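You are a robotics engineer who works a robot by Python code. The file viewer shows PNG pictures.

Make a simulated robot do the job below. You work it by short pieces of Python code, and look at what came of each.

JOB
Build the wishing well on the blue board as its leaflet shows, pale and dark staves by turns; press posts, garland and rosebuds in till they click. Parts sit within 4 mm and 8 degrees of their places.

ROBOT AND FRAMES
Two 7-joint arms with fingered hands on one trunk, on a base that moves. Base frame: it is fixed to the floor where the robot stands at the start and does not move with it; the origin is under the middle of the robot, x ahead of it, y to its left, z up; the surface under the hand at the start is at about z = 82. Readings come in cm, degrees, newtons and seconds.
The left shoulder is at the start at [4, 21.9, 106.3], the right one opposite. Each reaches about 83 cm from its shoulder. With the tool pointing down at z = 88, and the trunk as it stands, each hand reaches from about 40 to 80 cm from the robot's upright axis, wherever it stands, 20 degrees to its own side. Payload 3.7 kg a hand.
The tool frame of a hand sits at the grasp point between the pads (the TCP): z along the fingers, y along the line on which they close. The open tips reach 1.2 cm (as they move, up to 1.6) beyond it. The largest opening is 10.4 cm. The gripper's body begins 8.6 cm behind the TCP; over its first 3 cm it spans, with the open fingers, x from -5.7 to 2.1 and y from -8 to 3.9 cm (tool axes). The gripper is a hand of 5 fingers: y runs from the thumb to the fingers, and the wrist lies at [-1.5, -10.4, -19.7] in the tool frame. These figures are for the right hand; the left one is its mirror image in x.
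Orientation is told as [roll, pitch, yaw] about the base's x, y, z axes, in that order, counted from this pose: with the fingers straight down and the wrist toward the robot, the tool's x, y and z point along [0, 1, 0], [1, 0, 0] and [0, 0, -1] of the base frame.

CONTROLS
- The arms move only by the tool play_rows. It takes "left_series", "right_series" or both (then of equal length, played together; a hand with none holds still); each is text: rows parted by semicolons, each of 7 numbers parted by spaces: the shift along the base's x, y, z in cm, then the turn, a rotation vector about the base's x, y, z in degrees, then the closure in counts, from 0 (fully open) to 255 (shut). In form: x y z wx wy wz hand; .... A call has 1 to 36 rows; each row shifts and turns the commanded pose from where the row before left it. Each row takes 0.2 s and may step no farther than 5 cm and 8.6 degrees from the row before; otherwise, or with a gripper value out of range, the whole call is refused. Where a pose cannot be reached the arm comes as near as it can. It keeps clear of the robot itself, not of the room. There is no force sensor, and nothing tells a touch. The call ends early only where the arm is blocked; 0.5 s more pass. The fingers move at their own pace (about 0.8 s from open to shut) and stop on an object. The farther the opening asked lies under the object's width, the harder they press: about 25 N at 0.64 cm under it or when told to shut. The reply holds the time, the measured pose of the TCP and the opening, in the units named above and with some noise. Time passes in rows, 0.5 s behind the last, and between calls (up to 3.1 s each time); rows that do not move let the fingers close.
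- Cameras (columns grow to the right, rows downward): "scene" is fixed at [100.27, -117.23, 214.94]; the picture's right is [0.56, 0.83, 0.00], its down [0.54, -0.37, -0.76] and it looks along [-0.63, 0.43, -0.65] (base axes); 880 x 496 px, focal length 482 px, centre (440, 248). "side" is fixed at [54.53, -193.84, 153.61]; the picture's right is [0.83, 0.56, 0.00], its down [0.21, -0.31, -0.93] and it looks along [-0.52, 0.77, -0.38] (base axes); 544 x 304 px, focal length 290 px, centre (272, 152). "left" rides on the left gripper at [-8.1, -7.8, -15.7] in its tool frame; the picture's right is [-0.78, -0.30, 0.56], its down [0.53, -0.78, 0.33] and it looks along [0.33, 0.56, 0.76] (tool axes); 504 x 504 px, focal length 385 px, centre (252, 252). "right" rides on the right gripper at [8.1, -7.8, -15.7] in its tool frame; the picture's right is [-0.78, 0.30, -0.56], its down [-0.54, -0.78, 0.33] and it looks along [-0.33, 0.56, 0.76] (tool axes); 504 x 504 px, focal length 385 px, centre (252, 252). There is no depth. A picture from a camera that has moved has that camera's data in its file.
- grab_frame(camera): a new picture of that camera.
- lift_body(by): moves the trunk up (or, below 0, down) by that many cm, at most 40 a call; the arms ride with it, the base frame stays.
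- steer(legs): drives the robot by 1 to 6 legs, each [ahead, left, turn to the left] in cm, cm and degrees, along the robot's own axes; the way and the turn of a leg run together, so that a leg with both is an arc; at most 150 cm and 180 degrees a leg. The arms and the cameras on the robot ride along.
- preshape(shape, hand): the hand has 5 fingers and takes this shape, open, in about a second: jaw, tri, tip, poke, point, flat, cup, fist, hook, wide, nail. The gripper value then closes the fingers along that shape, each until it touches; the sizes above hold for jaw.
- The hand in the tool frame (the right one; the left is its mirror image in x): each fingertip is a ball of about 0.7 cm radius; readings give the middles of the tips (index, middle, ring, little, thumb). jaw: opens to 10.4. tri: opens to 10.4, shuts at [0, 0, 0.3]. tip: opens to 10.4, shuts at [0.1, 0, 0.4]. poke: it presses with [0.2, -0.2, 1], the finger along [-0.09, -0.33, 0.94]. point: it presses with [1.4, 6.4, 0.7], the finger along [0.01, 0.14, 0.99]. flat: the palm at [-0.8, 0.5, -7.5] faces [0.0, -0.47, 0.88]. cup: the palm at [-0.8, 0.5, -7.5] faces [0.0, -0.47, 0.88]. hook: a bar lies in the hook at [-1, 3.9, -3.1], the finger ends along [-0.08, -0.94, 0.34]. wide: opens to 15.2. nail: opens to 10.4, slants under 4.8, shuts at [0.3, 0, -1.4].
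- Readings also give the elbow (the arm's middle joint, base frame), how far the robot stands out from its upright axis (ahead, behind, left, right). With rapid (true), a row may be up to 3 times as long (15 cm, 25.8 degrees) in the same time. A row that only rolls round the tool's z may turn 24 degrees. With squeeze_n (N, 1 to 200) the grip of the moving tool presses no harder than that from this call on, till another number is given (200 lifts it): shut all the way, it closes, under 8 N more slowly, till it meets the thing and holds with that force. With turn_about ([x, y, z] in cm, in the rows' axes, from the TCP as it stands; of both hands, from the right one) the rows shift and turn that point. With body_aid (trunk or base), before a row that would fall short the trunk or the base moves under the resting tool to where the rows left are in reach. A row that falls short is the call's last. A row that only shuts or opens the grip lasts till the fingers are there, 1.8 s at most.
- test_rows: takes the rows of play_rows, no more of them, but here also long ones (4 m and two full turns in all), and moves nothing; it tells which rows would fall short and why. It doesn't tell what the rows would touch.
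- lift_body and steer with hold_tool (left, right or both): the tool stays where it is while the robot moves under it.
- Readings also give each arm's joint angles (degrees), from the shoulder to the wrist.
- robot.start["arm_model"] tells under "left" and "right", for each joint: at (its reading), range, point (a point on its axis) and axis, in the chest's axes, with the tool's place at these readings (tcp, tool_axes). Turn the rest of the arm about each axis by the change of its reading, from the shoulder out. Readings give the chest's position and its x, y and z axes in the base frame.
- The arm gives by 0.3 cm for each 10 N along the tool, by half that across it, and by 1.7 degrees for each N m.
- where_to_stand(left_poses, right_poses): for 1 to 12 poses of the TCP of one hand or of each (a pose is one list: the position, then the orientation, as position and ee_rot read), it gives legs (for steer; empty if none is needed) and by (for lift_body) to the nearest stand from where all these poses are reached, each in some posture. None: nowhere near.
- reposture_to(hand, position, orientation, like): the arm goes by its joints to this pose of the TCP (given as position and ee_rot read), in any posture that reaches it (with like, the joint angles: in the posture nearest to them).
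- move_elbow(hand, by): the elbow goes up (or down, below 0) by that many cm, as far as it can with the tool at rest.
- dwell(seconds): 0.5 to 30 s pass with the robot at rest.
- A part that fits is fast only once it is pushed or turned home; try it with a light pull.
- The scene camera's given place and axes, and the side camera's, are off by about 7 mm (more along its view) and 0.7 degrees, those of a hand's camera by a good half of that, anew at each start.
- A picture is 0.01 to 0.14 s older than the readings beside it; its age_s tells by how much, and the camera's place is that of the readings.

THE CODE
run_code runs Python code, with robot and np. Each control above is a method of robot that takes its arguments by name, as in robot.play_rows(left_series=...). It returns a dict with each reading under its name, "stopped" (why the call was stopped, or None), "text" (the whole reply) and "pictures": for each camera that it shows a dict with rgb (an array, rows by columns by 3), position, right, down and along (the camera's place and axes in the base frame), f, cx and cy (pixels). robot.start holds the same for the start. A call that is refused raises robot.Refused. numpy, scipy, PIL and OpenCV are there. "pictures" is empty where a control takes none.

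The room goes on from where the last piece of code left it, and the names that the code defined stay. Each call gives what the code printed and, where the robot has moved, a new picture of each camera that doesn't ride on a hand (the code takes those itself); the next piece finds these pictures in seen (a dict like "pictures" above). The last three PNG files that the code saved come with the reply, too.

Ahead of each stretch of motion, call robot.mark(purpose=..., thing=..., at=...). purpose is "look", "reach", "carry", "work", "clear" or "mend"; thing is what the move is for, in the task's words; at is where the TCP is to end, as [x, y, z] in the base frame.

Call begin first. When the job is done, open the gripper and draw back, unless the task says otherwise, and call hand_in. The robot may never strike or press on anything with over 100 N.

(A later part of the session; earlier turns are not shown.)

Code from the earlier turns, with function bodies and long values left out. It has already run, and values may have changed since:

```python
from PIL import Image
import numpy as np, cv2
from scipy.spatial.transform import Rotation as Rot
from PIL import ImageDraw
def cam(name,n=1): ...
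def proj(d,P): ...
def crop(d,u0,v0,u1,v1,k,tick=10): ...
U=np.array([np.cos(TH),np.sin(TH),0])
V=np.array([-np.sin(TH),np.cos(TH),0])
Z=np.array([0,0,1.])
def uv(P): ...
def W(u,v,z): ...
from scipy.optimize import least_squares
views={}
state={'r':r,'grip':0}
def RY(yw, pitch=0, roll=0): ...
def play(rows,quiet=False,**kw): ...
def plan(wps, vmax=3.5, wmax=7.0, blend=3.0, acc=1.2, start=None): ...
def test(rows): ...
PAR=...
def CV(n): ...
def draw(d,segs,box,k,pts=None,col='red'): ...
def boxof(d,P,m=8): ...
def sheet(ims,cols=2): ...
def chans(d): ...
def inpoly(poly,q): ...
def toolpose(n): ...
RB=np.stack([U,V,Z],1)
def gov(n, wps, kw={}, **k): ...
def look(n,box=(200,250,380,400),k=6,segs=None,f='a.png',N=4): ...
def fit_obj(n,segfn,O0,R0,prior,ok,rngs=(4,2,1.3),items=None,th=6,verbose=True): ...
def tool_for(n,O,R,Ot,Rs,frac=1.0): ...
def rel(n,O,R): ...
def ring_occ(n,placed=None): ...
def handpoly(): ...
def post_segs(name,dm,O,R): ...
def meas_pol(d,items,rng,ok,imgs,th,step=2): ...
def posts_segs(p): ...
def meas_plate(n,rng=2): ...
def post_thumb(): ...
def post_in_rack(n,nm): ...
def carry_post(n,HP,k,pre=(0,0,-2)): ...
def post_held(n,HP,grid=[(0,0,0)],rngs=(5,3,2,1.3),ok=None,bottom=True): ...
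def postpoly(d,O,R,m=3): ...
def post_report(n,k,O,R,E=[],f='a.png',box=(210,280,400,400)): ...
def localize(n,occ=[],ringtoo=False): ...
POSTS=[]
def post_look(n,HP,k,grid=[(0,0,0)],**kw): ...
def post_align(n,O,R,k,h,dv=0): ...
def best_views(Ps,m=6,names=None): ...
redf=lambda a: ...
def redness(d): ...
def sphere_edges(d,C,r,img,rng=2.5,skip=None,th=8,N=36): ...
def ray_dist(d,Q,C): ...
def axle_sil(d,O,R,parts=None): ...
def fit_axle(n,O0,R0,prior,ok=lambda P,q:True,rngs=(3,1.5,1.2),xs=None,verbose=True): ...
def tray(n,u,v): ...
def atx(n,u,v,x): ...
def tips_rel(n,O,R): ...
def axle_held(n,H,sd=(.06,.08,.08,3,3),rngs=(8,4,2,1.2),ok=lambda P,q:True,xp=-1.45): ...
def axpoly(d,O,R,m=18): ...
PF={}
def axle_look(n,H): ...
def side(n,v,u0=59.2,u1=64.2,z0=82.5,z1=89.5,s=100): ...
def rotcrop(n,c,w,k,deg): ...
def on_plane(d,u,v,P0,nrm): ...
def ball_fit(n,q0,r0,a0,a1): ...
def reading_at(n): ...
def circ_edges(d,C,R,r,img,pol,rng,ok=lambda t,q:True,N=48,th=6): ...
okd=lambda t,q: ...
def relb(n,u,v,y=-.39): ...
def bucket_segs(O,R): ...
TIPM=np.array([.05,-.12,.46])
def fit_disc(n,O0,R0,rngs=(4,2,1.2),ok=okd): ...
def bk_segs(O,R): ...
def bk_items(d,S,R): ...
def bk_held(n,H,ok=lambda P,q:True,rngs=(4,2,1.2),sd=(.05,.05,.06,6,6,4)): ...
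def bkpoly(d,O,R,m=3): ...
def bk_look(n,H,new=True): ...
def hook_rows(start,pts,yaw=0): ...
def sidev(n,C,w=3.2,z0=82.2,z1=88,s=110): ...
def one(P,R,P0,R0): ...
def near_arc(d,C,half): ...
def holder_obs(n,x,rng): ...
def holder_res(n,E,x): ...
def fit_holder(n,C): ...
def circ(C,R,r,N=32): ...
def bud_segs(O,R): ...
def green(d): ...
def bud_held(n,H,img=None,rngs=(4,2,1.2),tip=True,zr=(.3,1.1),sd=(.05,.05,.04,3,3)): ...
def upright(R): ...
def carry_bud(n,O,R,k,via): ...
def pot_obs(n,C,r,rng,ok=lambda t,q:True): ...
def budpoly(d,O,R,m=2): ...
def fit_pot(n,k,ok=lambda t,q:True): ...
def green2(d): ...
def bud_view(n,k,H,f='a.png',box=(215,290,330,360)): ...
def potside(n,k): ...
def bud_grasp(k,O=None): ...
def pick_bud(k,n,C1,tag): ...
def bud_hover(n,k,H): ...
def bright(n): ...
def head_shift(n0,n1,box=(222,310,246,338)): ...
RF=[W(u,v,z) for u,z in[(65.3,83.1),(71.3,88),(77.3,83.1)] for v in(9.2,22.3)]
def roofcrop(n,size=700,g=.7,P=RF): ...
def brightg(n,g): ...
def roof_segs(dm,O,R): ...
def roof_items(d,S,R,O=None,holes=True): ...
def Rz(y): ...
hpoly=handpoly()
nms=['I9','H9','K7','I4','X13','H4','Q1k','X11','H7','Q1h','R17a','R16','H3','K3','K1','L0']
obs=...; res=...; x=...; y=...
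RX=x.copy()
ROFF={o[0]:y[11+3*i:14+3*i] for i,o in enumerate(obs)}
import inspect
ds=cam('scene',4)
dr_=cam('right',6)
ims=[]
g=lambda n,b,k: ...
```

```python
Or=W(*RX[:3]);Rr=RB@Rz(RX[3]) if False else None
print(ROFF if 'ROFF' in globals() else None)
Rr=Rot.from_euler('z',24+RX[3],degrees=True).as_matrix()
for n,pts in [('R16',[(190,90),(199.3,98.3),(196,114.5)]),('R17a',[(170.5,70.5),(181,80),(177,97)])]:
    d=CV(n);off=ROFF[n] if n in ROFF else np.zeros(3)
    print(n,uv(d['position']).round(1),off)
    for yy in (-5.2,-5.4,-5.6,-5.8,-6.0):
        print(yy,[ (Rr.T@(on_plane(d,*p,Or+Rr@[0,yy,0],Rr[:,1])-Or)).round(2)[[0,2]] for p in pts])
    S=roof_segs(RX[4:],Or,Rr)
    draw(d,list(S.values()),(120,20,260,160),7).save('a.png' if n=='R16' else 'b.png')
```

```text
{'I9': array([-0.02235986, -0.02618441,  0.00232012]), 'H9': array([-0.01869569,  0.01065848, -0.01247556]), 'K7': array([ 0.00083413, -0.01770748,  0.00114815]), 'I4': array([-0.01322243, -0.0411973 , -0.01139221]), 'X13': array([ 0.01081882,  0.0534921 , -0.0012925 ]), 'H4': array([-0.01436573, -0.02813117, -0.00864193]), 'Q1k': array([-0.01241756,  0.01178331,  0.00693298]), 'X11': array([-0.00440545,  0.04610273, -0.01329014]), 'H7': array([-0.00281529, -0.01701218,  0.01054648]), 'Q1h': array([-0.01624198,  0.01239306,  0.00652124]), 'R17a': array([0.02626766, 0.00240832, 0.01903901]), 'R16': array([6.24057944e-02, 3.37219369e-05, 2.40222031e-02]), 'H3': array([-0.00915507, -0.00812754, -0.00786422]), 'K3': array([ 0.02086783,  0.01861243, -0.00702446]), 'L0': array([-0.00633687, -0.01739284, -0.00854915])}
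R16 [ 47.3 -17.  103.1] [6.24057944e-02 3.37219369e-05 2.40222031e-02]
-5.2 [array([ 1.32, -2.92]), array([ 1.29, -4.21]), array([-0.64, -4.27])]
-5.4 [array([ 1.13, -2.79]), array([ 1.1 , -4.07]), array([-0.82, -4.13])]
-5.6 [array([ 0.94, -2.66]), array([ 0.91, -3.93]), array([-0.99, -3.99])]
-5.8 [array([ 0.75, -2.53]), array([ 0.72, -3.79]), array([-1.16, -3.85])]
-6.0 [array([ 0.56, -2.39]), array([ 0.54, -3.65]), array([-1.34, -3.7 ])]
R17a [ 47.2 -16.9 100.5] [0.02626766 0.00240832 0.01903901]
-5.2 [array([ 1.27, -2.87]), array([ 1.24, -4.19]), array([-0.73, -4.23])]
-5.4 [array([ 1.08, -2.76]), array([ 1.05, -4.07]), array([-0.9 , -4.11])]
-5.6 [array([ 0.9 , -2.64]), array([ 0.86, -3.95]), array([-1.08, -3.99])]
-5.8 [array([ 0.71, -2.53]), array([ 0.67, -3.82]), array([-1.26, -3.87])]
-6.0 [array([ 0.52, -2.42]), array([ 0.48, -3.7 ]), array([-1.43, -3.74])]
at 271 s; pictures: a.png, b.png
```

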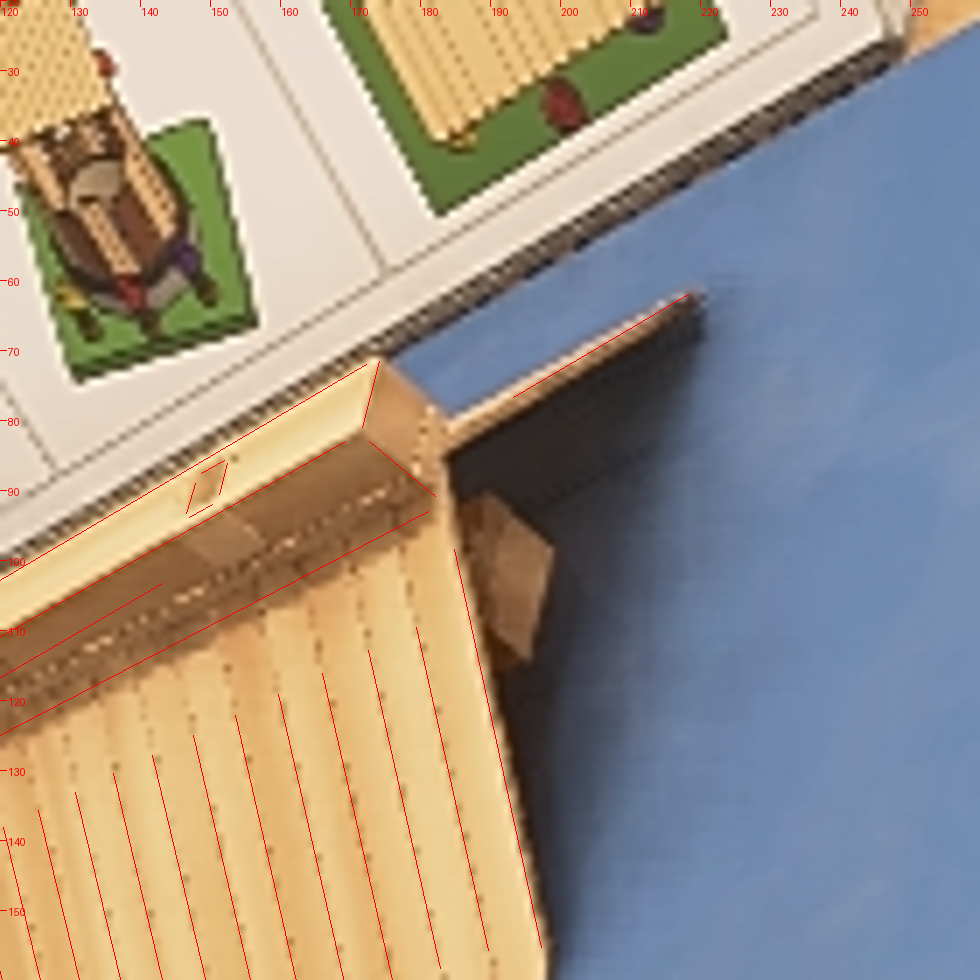

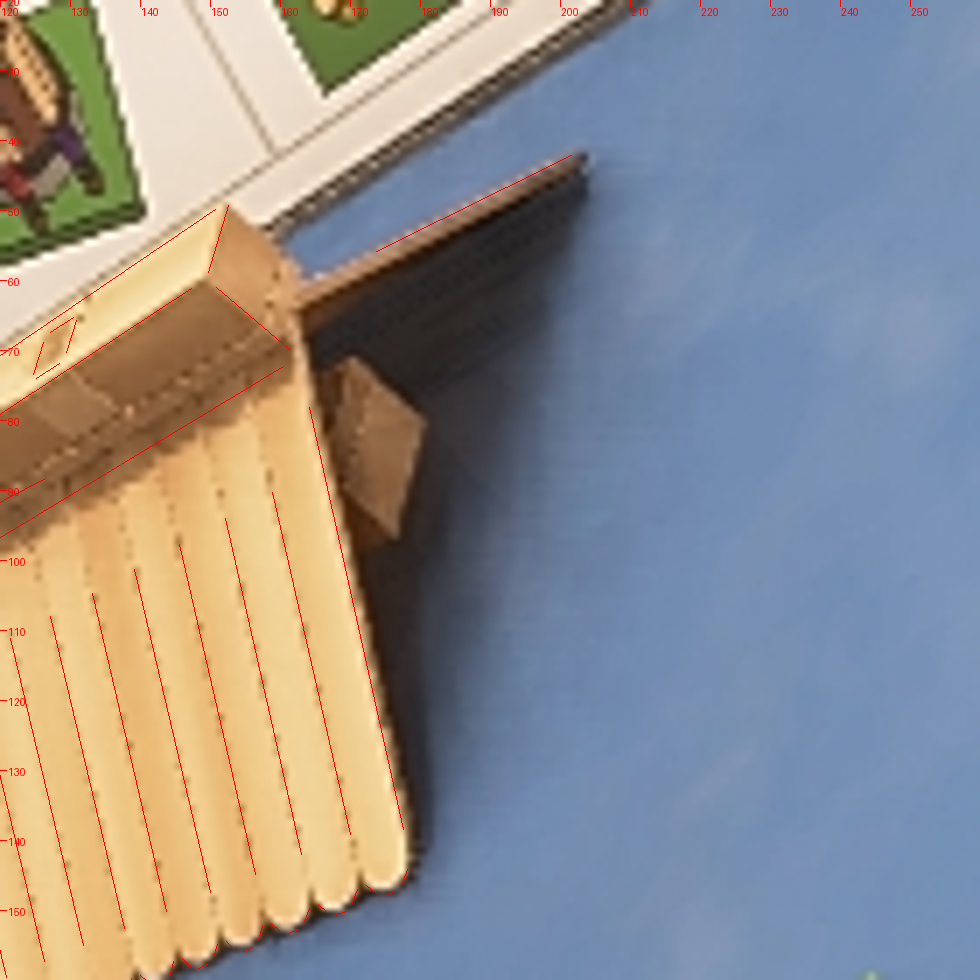

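```python
Or=W(*RX[:3]);Rr=Rz(RX[3])
Rg=RY(0.5,-3,0)
Pg=Or-0.7*Z-Rg@TIPM
print(uv(Pg).round(2))
P0,R0c=toolpose('R26')
robot.mark(purpose='clear',thing='yellow rosebud',at=[float(x) for x in (P0+15*Z)])
play([np.r_[-.25*Z,0,0,0,255],np.r_[0,0,0,0,0,0,183]],quiet=True)
P0=P0-.25*Z
robot.mark(purpose='reach',thing='roof',at=[float(x) for x in (Pg+3.0*Z)])
wps=[(P0+4*Z-0.1*U,R0c,183),(P0+16.3*Z-0.6*U,R0c,None),(W(63,22.5,103.0),RY(8,-3,0),None),(Pg+9*Z,Rg,None),(Pg+3.0*Z,Rg,None)]
rows=plan(wps,start=(P0,R0c),blend=2.5);X=uv(P0)+np.cumsum([uv(np.array(r[:3]))-uv(np.zeros(3)) for r in rows],0);print(X.round(1));print(test(rows))
```

```text
[71.55 15.75 87.73]
[[ 48.9  33.4  87.3]
 [ 48.9  33.4  89.4]
 [ 48.7  33.4  92.6]
 [ 48.6  33.4  96. ]
 [ 48.5  33.4  99.5]
 [ 49.3  32.7 102.6]
 [ 52.   30.6 102.8]
 [ 54.8  28.5 102.9]
 [ 57.6  26.5 102.9]
 [ 60.4  24.4 103. ]
 [ 63.2  22.4 102.6]
 [ 65.6  20.4 101.1]
 [ 68.   18.6  99.3]
 [ 70.3  16.7  97.6]
 [ 71.5  15.8  95. ]
 [ 71.5  15.7  92.7]
 [ 71.5  15.7  91.3]
 [ 71.5  15.7  90.7]]
every row is in reach
left fingertips at the last pose, as now bent (base frame): [[60.8, 44.3, 90.6], [57.9, 43.9, 95.7], [56.8, 45.2, 96.6], [56.2, 46.3, 97.2], [56.7, 42.5, 90.5]]
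at 272 s; pictures: scene, side
```

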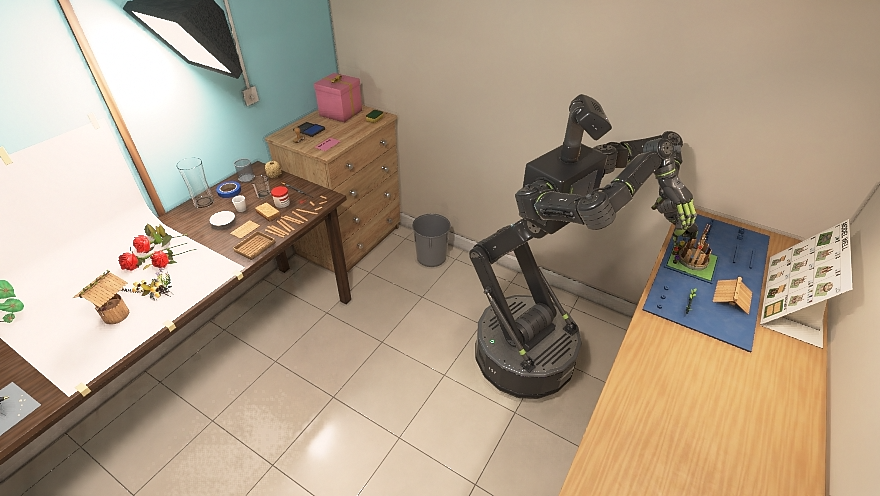

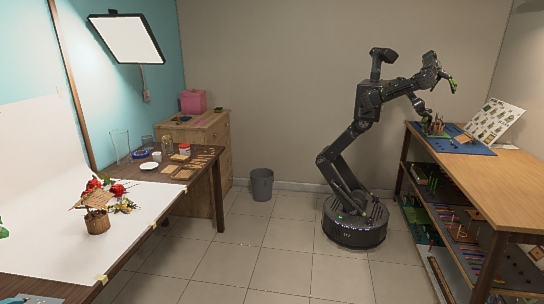

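```python
look('R27',(150,200,420,420),4,f='b.png')
P0,R0c=toolpose('R27')
wps=[(P0+4*Z-0.1*U,R0c,183),(P0+16.3*Z-0.6*U,R0c,None),(W(63,22.5,103.0),RY(8,-3,0),None),(Pg+9*Z,Rg,None),(Pg+3.0*Z,Rg,None)]
gov('R27',wps,blend=2.5)
look('F1',(0,0,504,504),2,segs=lambda d:list(roof_segs(RX[4:],Or,Rr).values()))
```

```text
R27 tool [48.82 33.36 86.71] [ 2.18 -4.33 31.8 ]
t 276.4 stop None uvz [71.55 15.64 90.65] rot [0.1, -3.1, 24.8] open 3.06 elbow [ 40.  38. 118.] q [93.9, 38.0, -109.4, 75.0, 58.4, -54.2, 70.1] tips [-0.05, 2.17, 0.43] [0.0, -2.32, 0.26]
F1 tool [71.54 15.66 90.7 ] [ 0.05 -3.29  0.85]
at 276 s; pictures: scene, side, b.png, a.png
```

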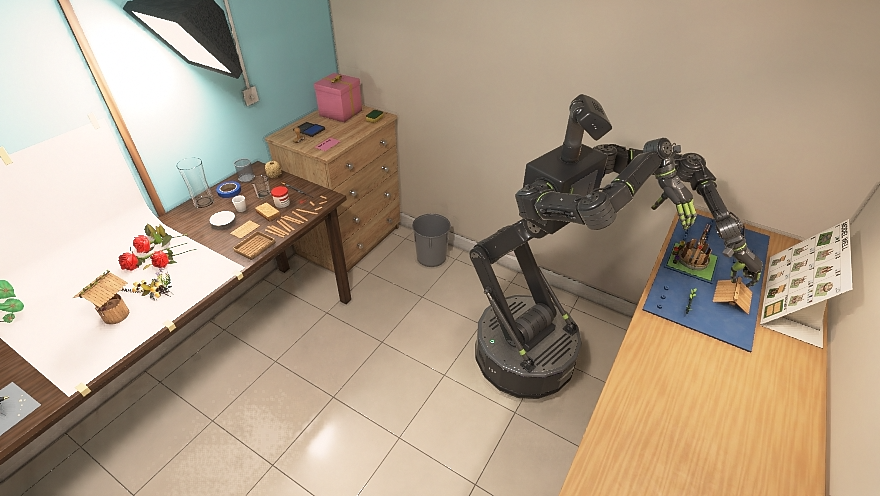

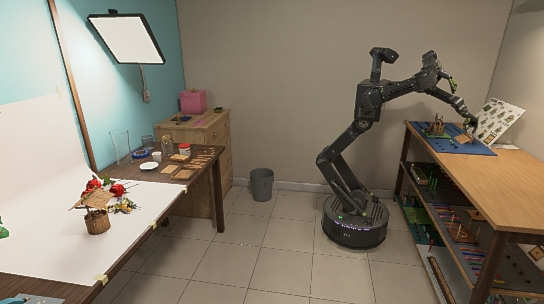

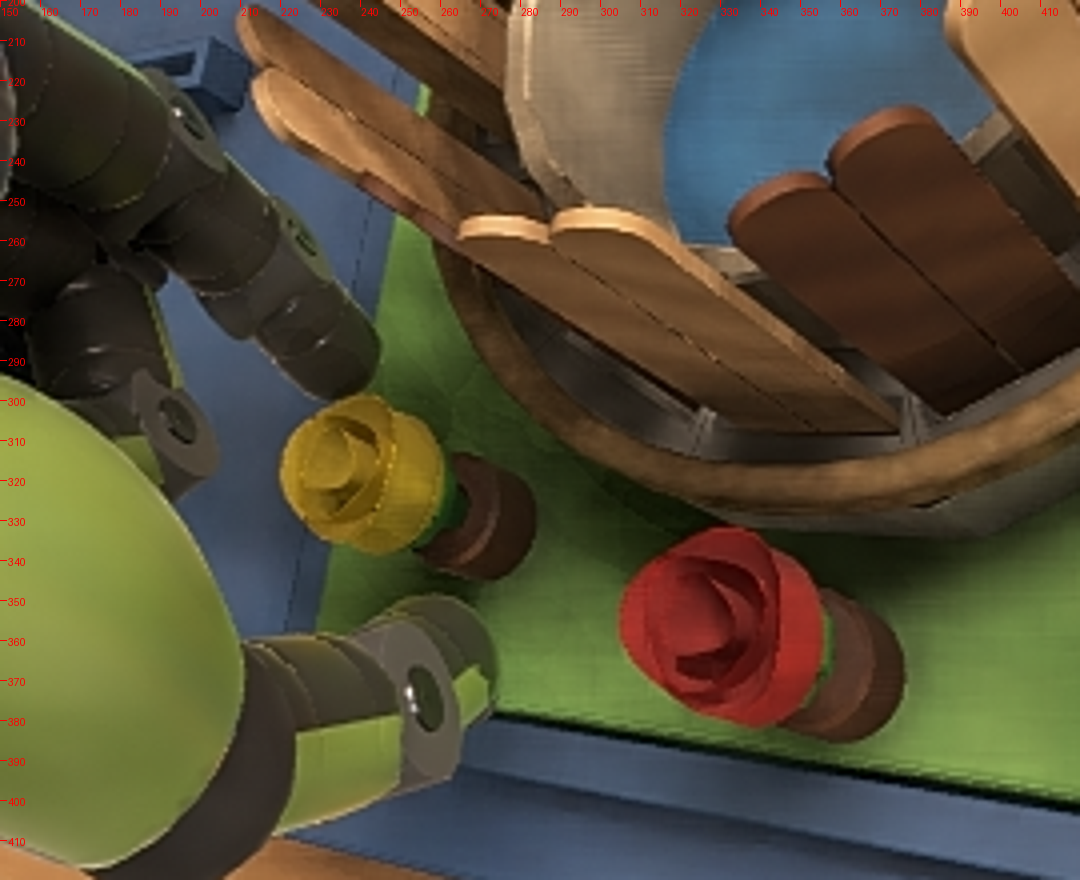

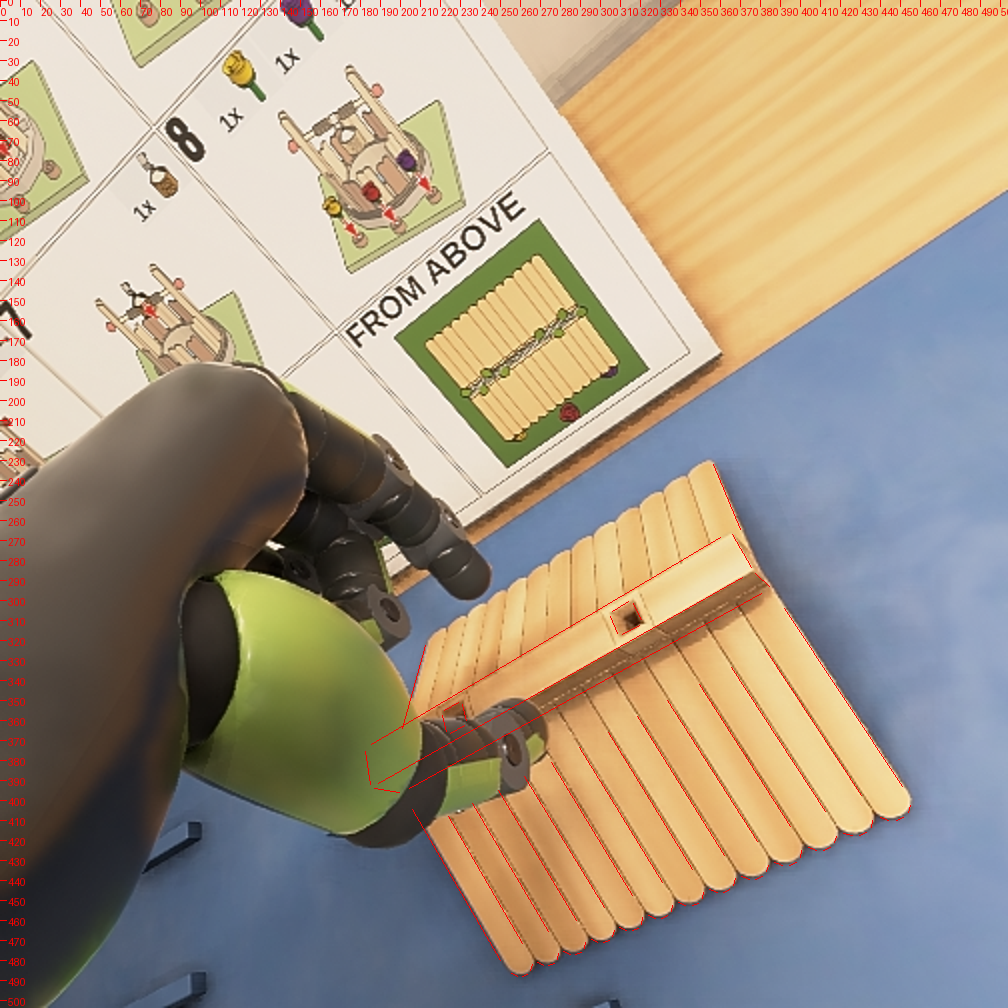

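```python
d=CV('F1');S=roof_segs(RX[4:],Or,Rr)
sheet([crop(d,290,285,340,335,18),draw(d,list(S.values()),(290,285,340,335),18)]).save('a.png')
draw(d,list(S.values()),(300,215,470,430),5).save('b.png')
```

```text
at 276 s; pictures: a.png, b.png
```

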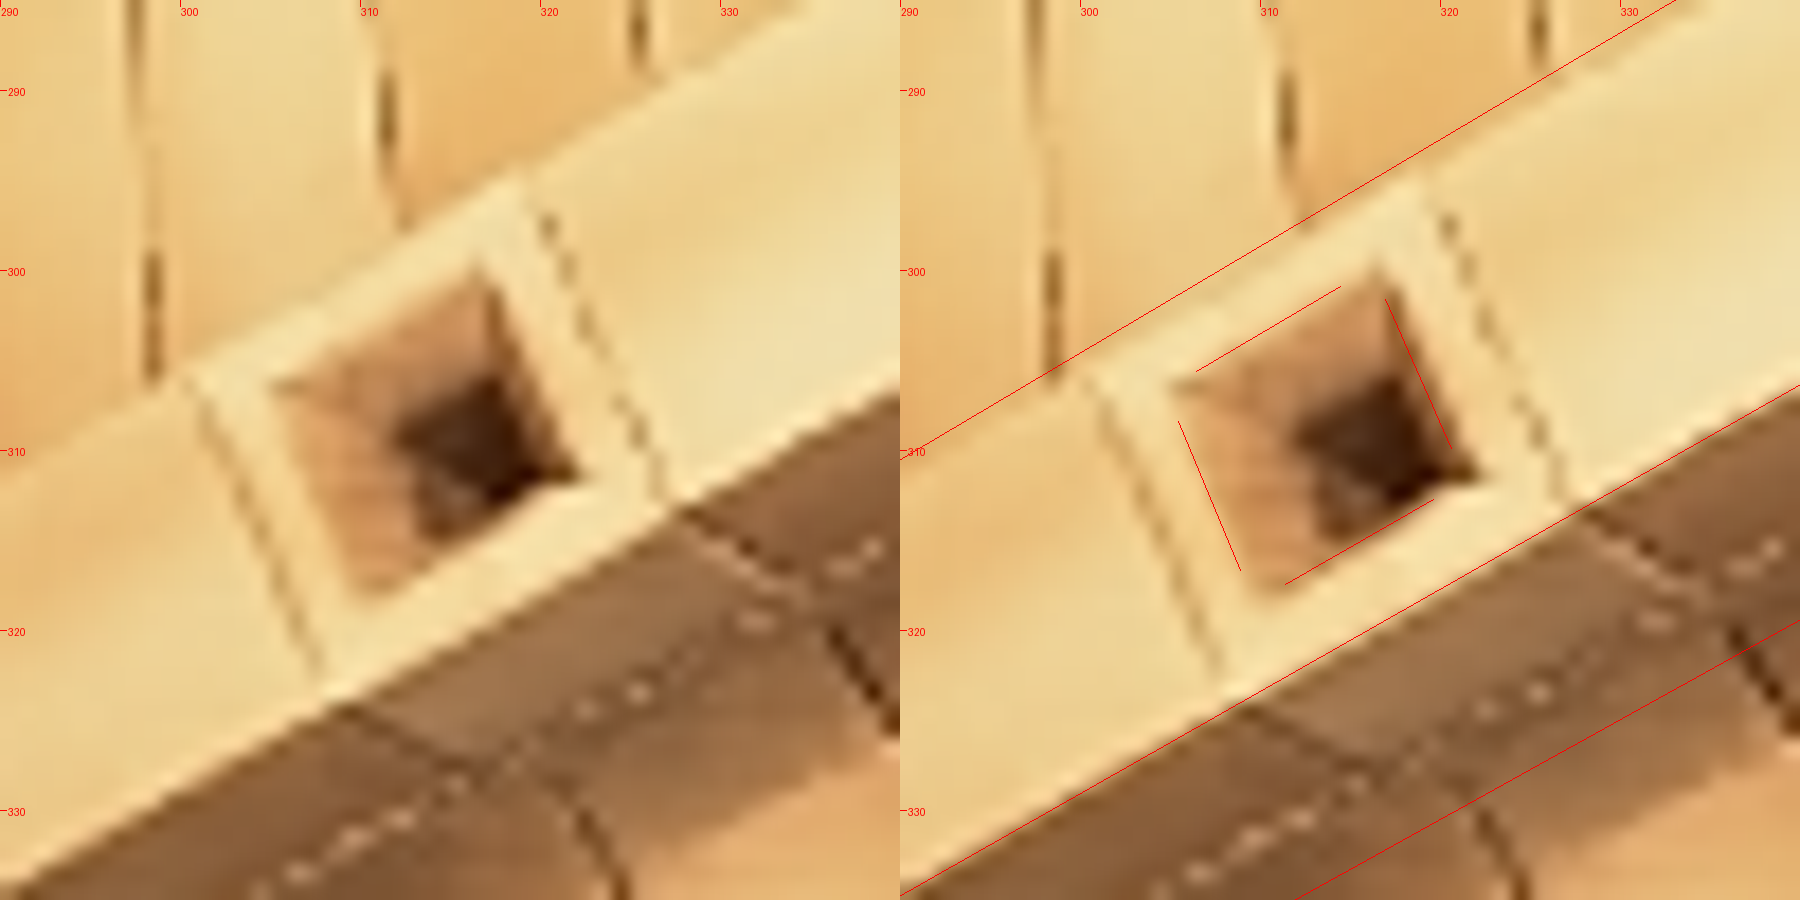

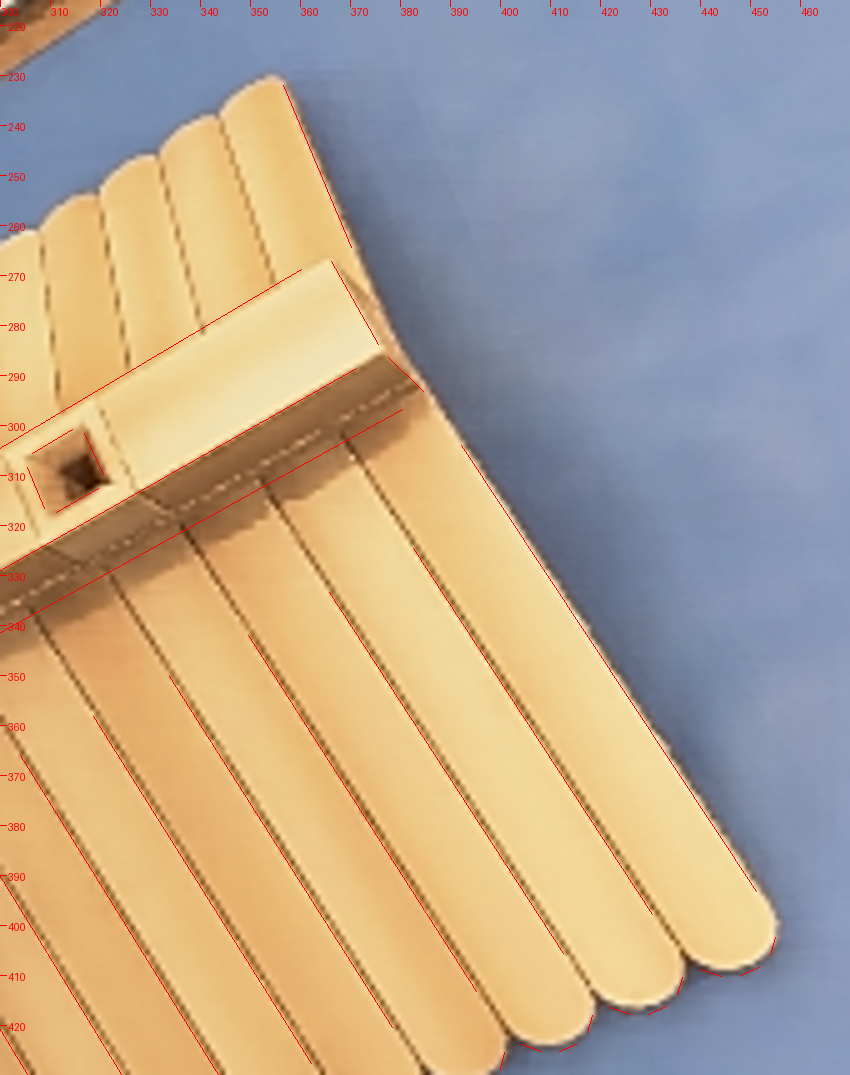

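```python
def roof2(dm,O,R):
    S=roof_segs(dm,O,R);L,w,hs,e,ez,ho,hw=dm;M=np.eye(3)-2*np.outer(R[:,0],R[:,0])
    for k in list(S):
        if k[0] in('arc','gap'): S[(k[0]+'f',)+k[1:]]=tuple(O+M@(p-O) for p in S[k])
    return S
def roof_items2(d,S,R,arcs=True):
    it=[('near',*S['near'],-R[:,0],('lum',-1,1))]
    it+=[(('gab',1),*S['gab',1],R[:,1],('rb',-1,.7)),(('gabf',1),*S['gabf',1],R[:,1],('rb',-1,.7))]
    for s in (-1,1):
        for j in (-1,1): it+=[(('hu',s,j),*S['hu',s,j],j*R[:,0],('lum',1,.5)),(('hv',s,j),*S['hv',s,j],j*R[:,1],('lum',1,.5))]
    for k in S:
        if k[0]=='arc' and arcs: it.append((k,*S[k],-R[:,0]*np.cos(np.radians(k[2]))+R[:,1]*np.sin(np.radians(k[2])),('rb',-1,.6)))
        if k[0]=='arcf' and arcs: it.append((k,*S[k],R[:,0]*np.cos(np.radians(k[2]))+R[:,1]*np.sin(np.radians(k[2])),('rb',-1,.6)))
        if k[0] in('gap','gapf'): it.append((k,*S[k],None,'line'))
    return it
HP1=[(0,150),(150,170),(250,275),(252,300),(225,305),(210,325),(205,350),(235,352),(258,344),(278,358),(276,385),(262,402),(215,412),(195,430),(100,420),(0,504)]
def okf(poly): return lambda P,q: 4<q[0]<500 and 4<q[1]<500 and not inpoly(poly,q)
DM=RX[4:].copy()
O,R,E=fit_obj('F1',lambda O,R:roof2(DM,O,R),Or,Rr,lambda O,R:np.r_[(O-Or)/.5,np.degrees(Rot.from_matrix(R@Rr.T).as_rotvec())/3],okf(HP1),rngs=(2.5,1.5,1.2),items=roof_items2)
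print(uv(O).round(2),np.degrees(Rot.from_matrix(Rz(0).T@R).as_rotvec()).round(2))
# free the dims as well
d=CV('F1');ob=np.array([e[1:] for e in E])
def res(x):
    O_=O+x[:3];R_=Rot.from_rotvec(np.radians(x[3:6])).as_matrix()@R;S=roof2(DM+x[6:],O_,R_)
    q=proj(d,np.array([S[e[0]] for e in E]));t=q[:,1]-q[:,0];t/=np.linalg.norm(t,axis=1)[:,None];o=ob[:,:2]-q[:,0];e=t[:,0]*o[:,1]-t[:,1]*o[:,0]
    return np.r_[np.sign(e)*np.sqrt(np.log1p((e/.4)**2))*.4*ob[:,2]/.6,x[6:]/np.array([.01,.03,.06,.06,.06,.02,.03]),(np.degrees(Rot.from_matrix(R_@Rr.T).as_rotvec()))/.3]
s=least_squares(res,np.zeros(13),diff_step=None,x_scale=.1);print(s.x.round(3),np.median(np.abs(s.fun)).round(2))
DM2=DM+s.x[6:];O2=O+s.x[:3];R2=Rot.from_rotvec(np.radians(s.x[3:6])).as_matrix()@R
print(DM2.round(2),uv(O2).round(2),np.degrees(Rot.from_matrix(Rz(0).T@R2).as_rotvec()).round(2))
draw(d,list(roof2(DM2,O2,R2).values()),(190,215,470,500),4,pts=[e[1:3] for e in E]).save('a.png')
```

```text
fit 692 med 0.08 sd [0.01 0.01 0.02 0.08 0.08 0.05]
[71.49 15.78 87.88] [-0.06  0.12  0.59]
[-0.018 -0.01   0.026  0.037 -0.132 -0.023  0.001 -0.01   0.009 -0.027
  0.008 -0.003  0.007] 0.11
[6.5  0.61 1.44 6.13 4.93 3.   0.38] [71.47 15.78 87.9 ] [-0.08 -0.01  0.56]
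at 276 s; pictures: a.png
```

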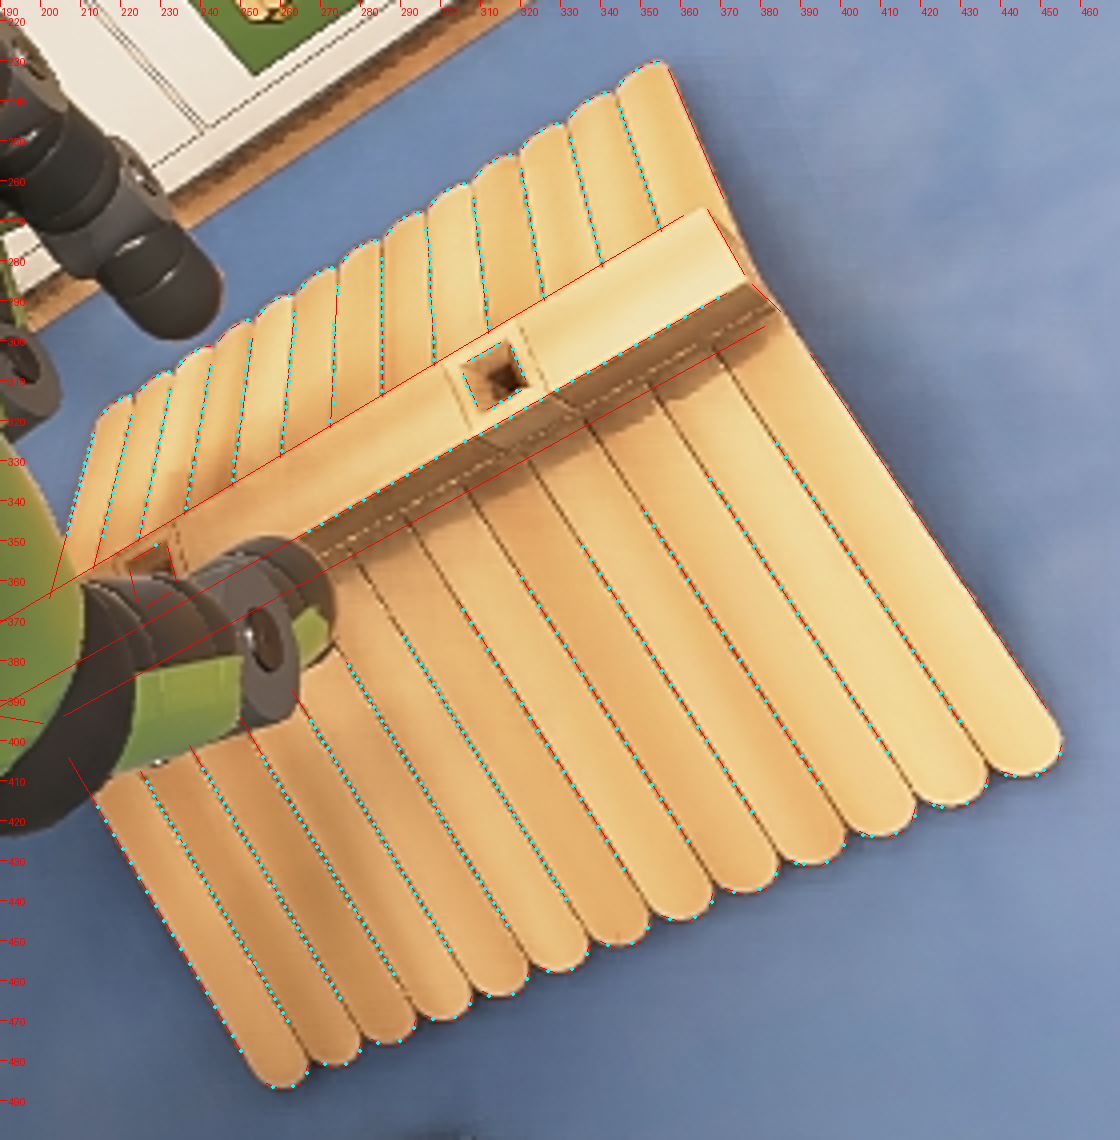

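```python
DM=DM2;Or,Rr=O2,R2
Rg=RY(0.55,-3,0)
Pg=Or-0.68*Z+0.04*(-U)-Rg@TIPM
robot.mark(purpose='reach',thing='roof',at=[float(x) for x in Pg])
gov('F1',[(Pg,Rg,189)],vmax=1.5,acc=.7)
HP2=[(0,150),(150,170),(255,280),(262,305),(262,318),(278,345),(276,385),(262,402),(215,412),(195,430),(100,420),(0,504)]
def fit_roof(n,O0,R0,poly=HP2,rngs=(4,2.5,1.5,1.2),arcs=True):
    O,R,E=fit_obj(n,lambda O,R:roof2(DM,O,R),O0,R0,lambda O,R:np.r_[(O-O0)/.7,np.degrees(Rot.from_matrix(R@R0.T).as_rotvec())/4],okf(poly),rngs=rngs,items=lambda d,S,R:roof_items2(d,S,R,arcs))
    print(n,'roof',uv(O).round(2),np.degrees(Rot.from_matrix(Rz(0).T@R).as_rotvec()).round(2));return O,R,E
look('F2',f=None)
O,R,E=fit_roof('F2',Or,Rr);tips_rel('F2',O,R)
draw(CV('F2'),list(roof2(DM,O,R).values()),(150,180,490,504),3.3,pts=[e[1:3] for e in E]).save('a.png')
Pt,Rt=toolpose('F2');print('ball mid',(R.T@(Pt+Rt@TIPM-O)).round(2))
```

```text
t 277.9 stop None uvz [71.47 15.7  87.59] rot [0.0, -3.1, 24.6] open 2.68 elbow [ 41.  37. 116.] q [90.3, 37.1, -109.4, 73.2, 55.7, -51.8, 71.8] tips [0.04, 1.9, 0.35] [-0.02, -1.96, 0.24]
F2 tool [71.48 15.63 87.63] [-0.   -3.04  0.77]
fit 446 med 0.06 sd [0.01 0.01 0.02 0.09 0.08 0.05]
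F2 roof [71.4  15.76 87.91] [-0.13  0.15  0.54]
index [ 1.99 -0.08 -0.52] thumb [-1.87 -0.16 -0.63]
ball mid [-0.02 -0.08 -0.74]
at 278 s; pictures: scene, side, a.png
```

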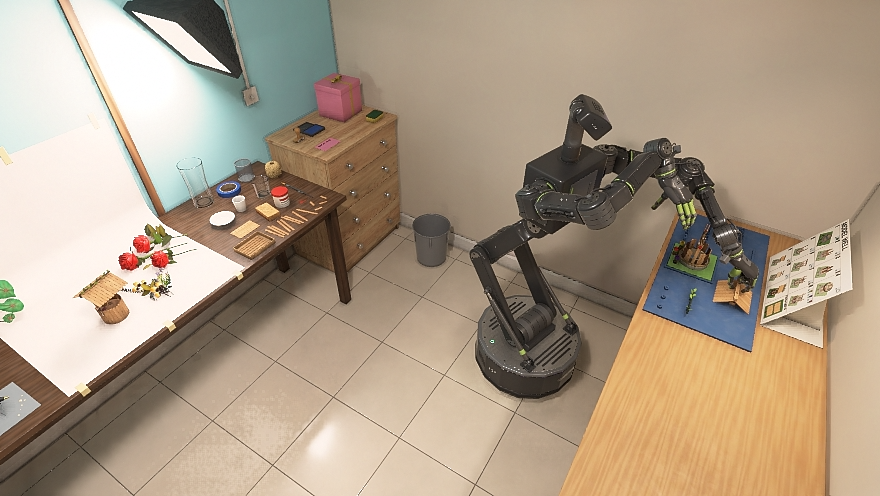

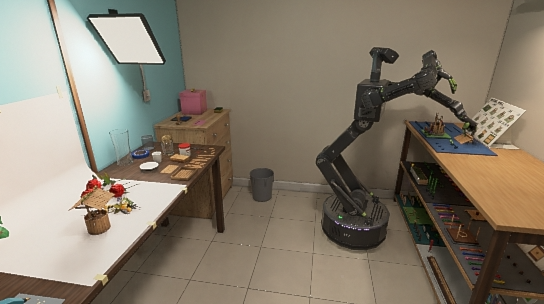

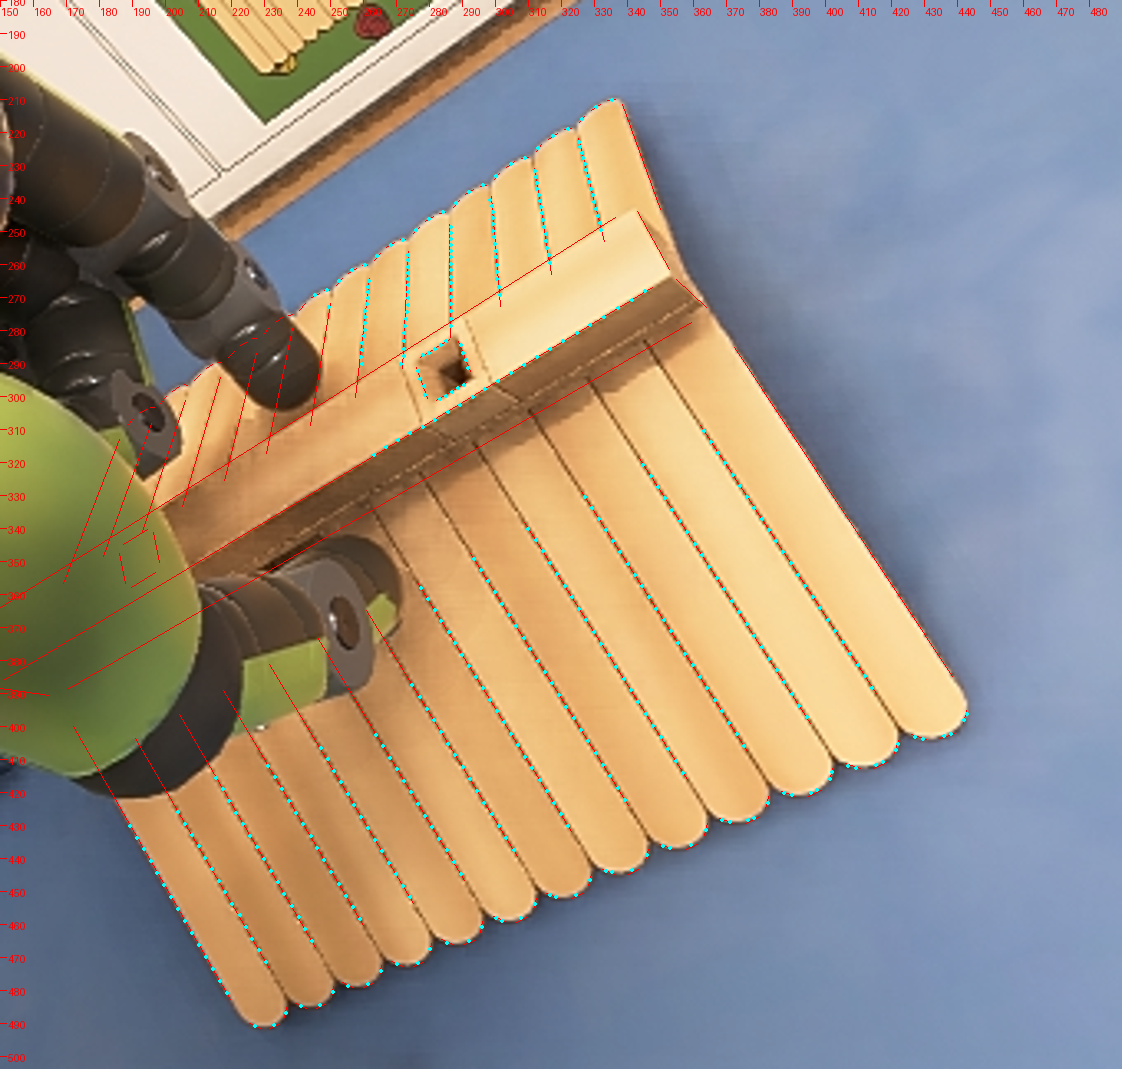

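```python
play([np.r_[.08*V,0,0,0,200],np.r_[0,0,0,0,0,0,255]],squeeze_n=6)
look('F3',f=None,N=2)
O,R,E=fit_roof('F3',O,R);tips_rel('F3',O,R);rO,rR=rel('F3',O,R);print('rel',rO.round(2))
Ot=W(54.80,28.16,101.5);Rs=Rz(0.5)
robot.mark(purpose='carry',thing='roof',at=[float(x) for x in tool_for('F3',O,R,Ot,Rs)[0]])
if state['r']['left_opening']>0.5 and np.linalg.norm(O-Or)<.5:
    play([np.r_[.4*Z,0,0,0,255],np.r_[.8*Z,0,0,0,255],np.r_[.6*Z,0,0,0,255]])
    look('F4',f=None,N=2);Pt,Rt=toolpose('F4')
    O,R,E=fit_roof('F4',Pt+Rt@rO,Rt@rR,rngs=(6,4,2.5,1.5,1.2));tips_rel('F4',O,R);rO,rR=rel('F4',O,R);print('rel',rO.round(2))
    draw(CV('F4'),list(roof2(DM,O,R).values()),(150,180,490,504),3.3,pts=[e[1:3] for e in E]).save('a.png')
```

```text
t 279.4 stop None uvz [71.59 15.91 87.58] rot [0.1, -3.1, 24.7] open 0.98 elbow [ 40.  38. 116.] q [90.3, 37.2, -109.4, 73.1, 55.8, -51.8, 71.6] tips [-0.07, 0.98, 0.39] [0.01, -1.19, 0.24]
F3 tool [71.6  15.89 87.63] [ 0.06 -3.06  0.85]
fit 450 med 0.07 sd [0.01 0.01 0.02 0.09 0.08 0.05]
F3 roof [71.56 15.9  87.93] [-0.03  0.17 -0.28]
index [ 1.04 -0.06 -0.64] thumb [-1.14 -0.02 -0.61]
rel [ 0.01 -0.02 -0.31]
t 280.6 stop None uvz [71.5  15.81 89.52] rot [-0.1, -3.0, 24.2] open 0.89 elbow [ 41.  38. 117.] q [94.3, 37.7, -111.6, 74.4, 59.3, -52.1, 70.2] tips [-0.07, 0.98, 0.39] [0.01, -1.19, 0.24]
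F4 tool [71.57 15.83 89.5 ] [ 0.   -3.05  0.32]
fit 467 med 0.07 sd [0.01 0.01 0.02 0.09 0.08 0.05]
F4 roof [71.51 15.84 89.78] [ 0.16 -1.   -0.8 ]
index [ 1.05 -0.06 -0.64] thumb [-1.13 -0.02 -0.57]
rel [ 0.   -0.04 -0.29]
at 281 s; pictures: scene, side, a.png
```

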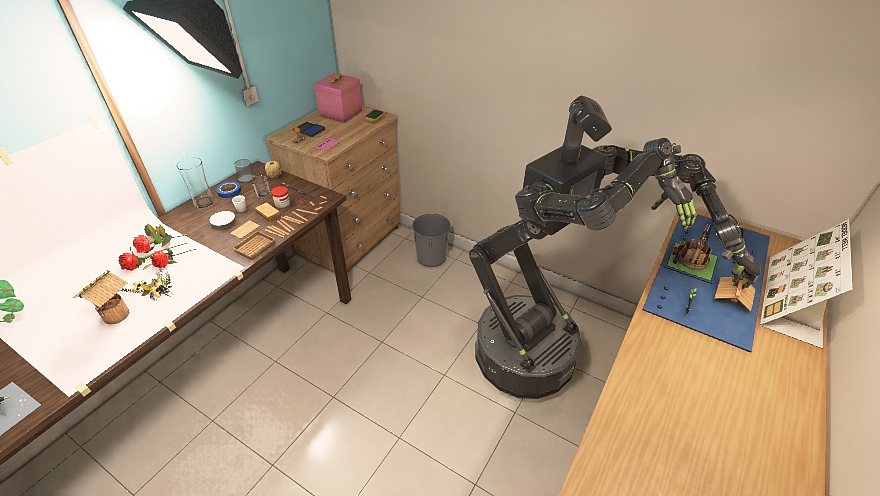

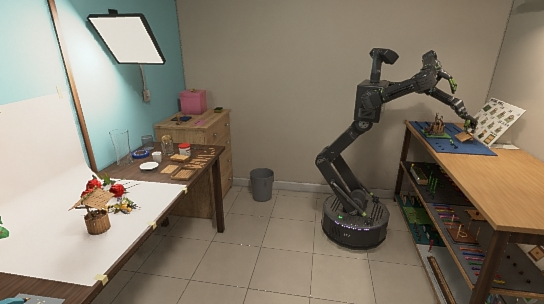

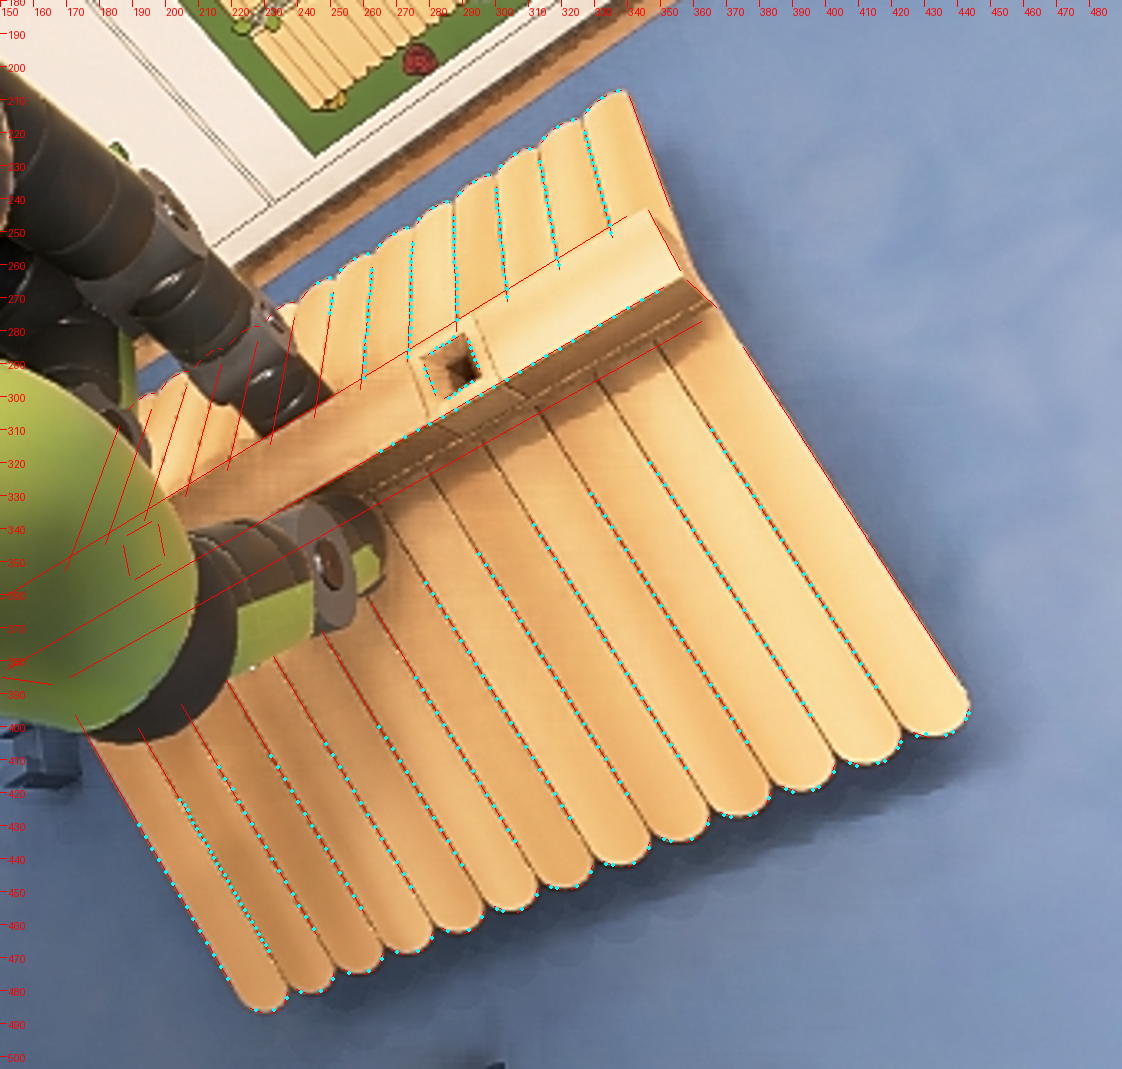

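```python
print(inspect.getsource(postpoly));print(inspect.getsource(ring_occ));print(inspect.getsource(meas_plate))
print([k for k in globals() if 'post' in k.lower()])
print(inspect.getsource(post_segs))
tops=[W(54.84,23.57,98.79),W(54.76,32.75,98.78)]
print([x for x in best_views(tops,10) if x[1][0] in 'BR'])
```

```text
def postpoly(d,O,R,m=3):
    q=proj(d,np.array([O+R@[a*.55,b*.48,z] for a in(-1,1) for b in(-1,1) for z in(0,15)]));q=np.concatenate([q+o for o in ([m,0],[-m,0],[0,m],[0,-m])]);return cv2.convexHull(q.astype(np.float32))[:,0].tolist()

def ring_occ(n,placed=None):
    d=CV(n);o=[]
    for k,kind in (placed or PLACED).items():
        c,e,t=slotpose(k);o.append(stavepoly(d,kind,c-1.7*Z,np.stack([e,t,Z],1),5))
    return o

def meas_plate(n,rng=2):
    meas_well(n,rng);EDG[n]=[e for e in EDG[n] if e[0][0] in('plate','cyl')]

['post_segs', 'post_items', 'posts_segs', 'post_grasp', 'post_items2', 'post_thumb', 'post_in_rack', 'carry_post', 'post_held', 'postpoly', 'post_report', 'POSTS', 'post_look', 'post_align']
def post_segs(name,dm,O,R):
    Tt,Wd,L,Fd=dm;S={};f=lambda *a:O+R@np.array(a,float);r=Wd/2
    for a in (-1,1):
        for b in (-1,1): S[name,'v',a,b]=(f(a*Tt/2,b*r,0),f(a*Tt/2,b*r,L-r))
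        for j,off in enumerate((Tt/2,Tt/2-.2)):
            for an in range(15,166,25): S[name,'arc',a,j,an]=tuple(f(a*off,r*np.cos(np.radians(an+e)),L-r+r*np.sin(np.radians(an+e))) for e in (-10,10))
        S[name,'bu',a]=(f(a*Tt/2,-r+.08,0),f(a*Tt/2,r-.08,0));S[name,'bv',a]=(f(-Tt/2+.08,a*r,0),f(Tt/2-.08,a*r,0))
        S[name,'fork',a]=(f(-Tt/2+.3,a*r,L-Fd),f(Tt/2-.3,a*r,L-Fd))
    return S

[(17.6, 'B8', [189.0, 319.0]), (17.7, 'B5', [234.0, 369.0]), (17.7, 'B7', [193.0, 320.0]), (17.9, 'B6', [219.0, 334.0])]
at 281 s; pictures: none, as the robot has not moved
```

```python
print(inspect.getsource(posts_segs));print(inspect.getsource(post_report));print(POSTS if not callable(POSTS) else 0)
print({k:(uv(v[0]).round(2),np.degrees(Rot.from_matrix(Rz(0).T@v[1]).as_rotvec()).round(2)) for k,v in PF.items()})
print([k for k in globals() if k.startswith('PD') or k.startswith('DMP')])
```

```text
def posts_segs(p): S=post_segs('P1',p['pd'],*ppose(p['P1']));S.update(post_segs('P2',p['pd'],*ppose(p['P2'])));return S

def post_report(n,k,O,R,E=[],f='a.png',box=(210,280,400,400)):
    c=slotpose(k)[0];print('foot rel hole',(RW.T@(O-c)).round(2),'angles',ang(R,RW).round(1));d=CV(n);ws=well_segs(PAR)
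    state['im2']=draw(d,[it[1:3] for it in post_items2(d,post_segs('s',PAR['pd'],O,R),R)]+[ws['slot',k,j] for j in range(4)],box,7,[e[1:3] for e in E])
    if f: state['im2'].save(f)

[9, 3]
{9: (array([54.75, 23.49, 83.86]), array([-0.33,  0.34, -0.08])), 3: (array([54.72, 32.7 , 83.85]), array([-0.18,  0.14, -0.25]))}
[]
at 281 s; pictures: none, as the robot has not moved
```

```python
print(PAR['pd'])
def psegs(): return [s for k in PF for s in post_segs('s',PAR['pd'],*PF[k]).values()]
ims=[]
for n in ['B8','R27','B6']:
    d=CV(n)
    for k in (9,3):
        tp=PF[k][0]+PF[k][1][:,2]*14.3;q=proj(d,tp)
        if (q>15).all() and (q<490).all():
            b=(int(max(0,q[0]-35)),int(max(0,q[1]-35)));b=b+(b[0]+70,b[1]+70)
            im=draw(d,psegs(),b,8);ImageDraw.Draw(im).text((40,40),f'{n} {k}',fill='white');ims.append(im)
sheet(ims,3).save('a.png')
```

```text
[ 1.0988418   0.96294006 14.92954376  4.08603466]
at 281 s; pictures: a.png
```

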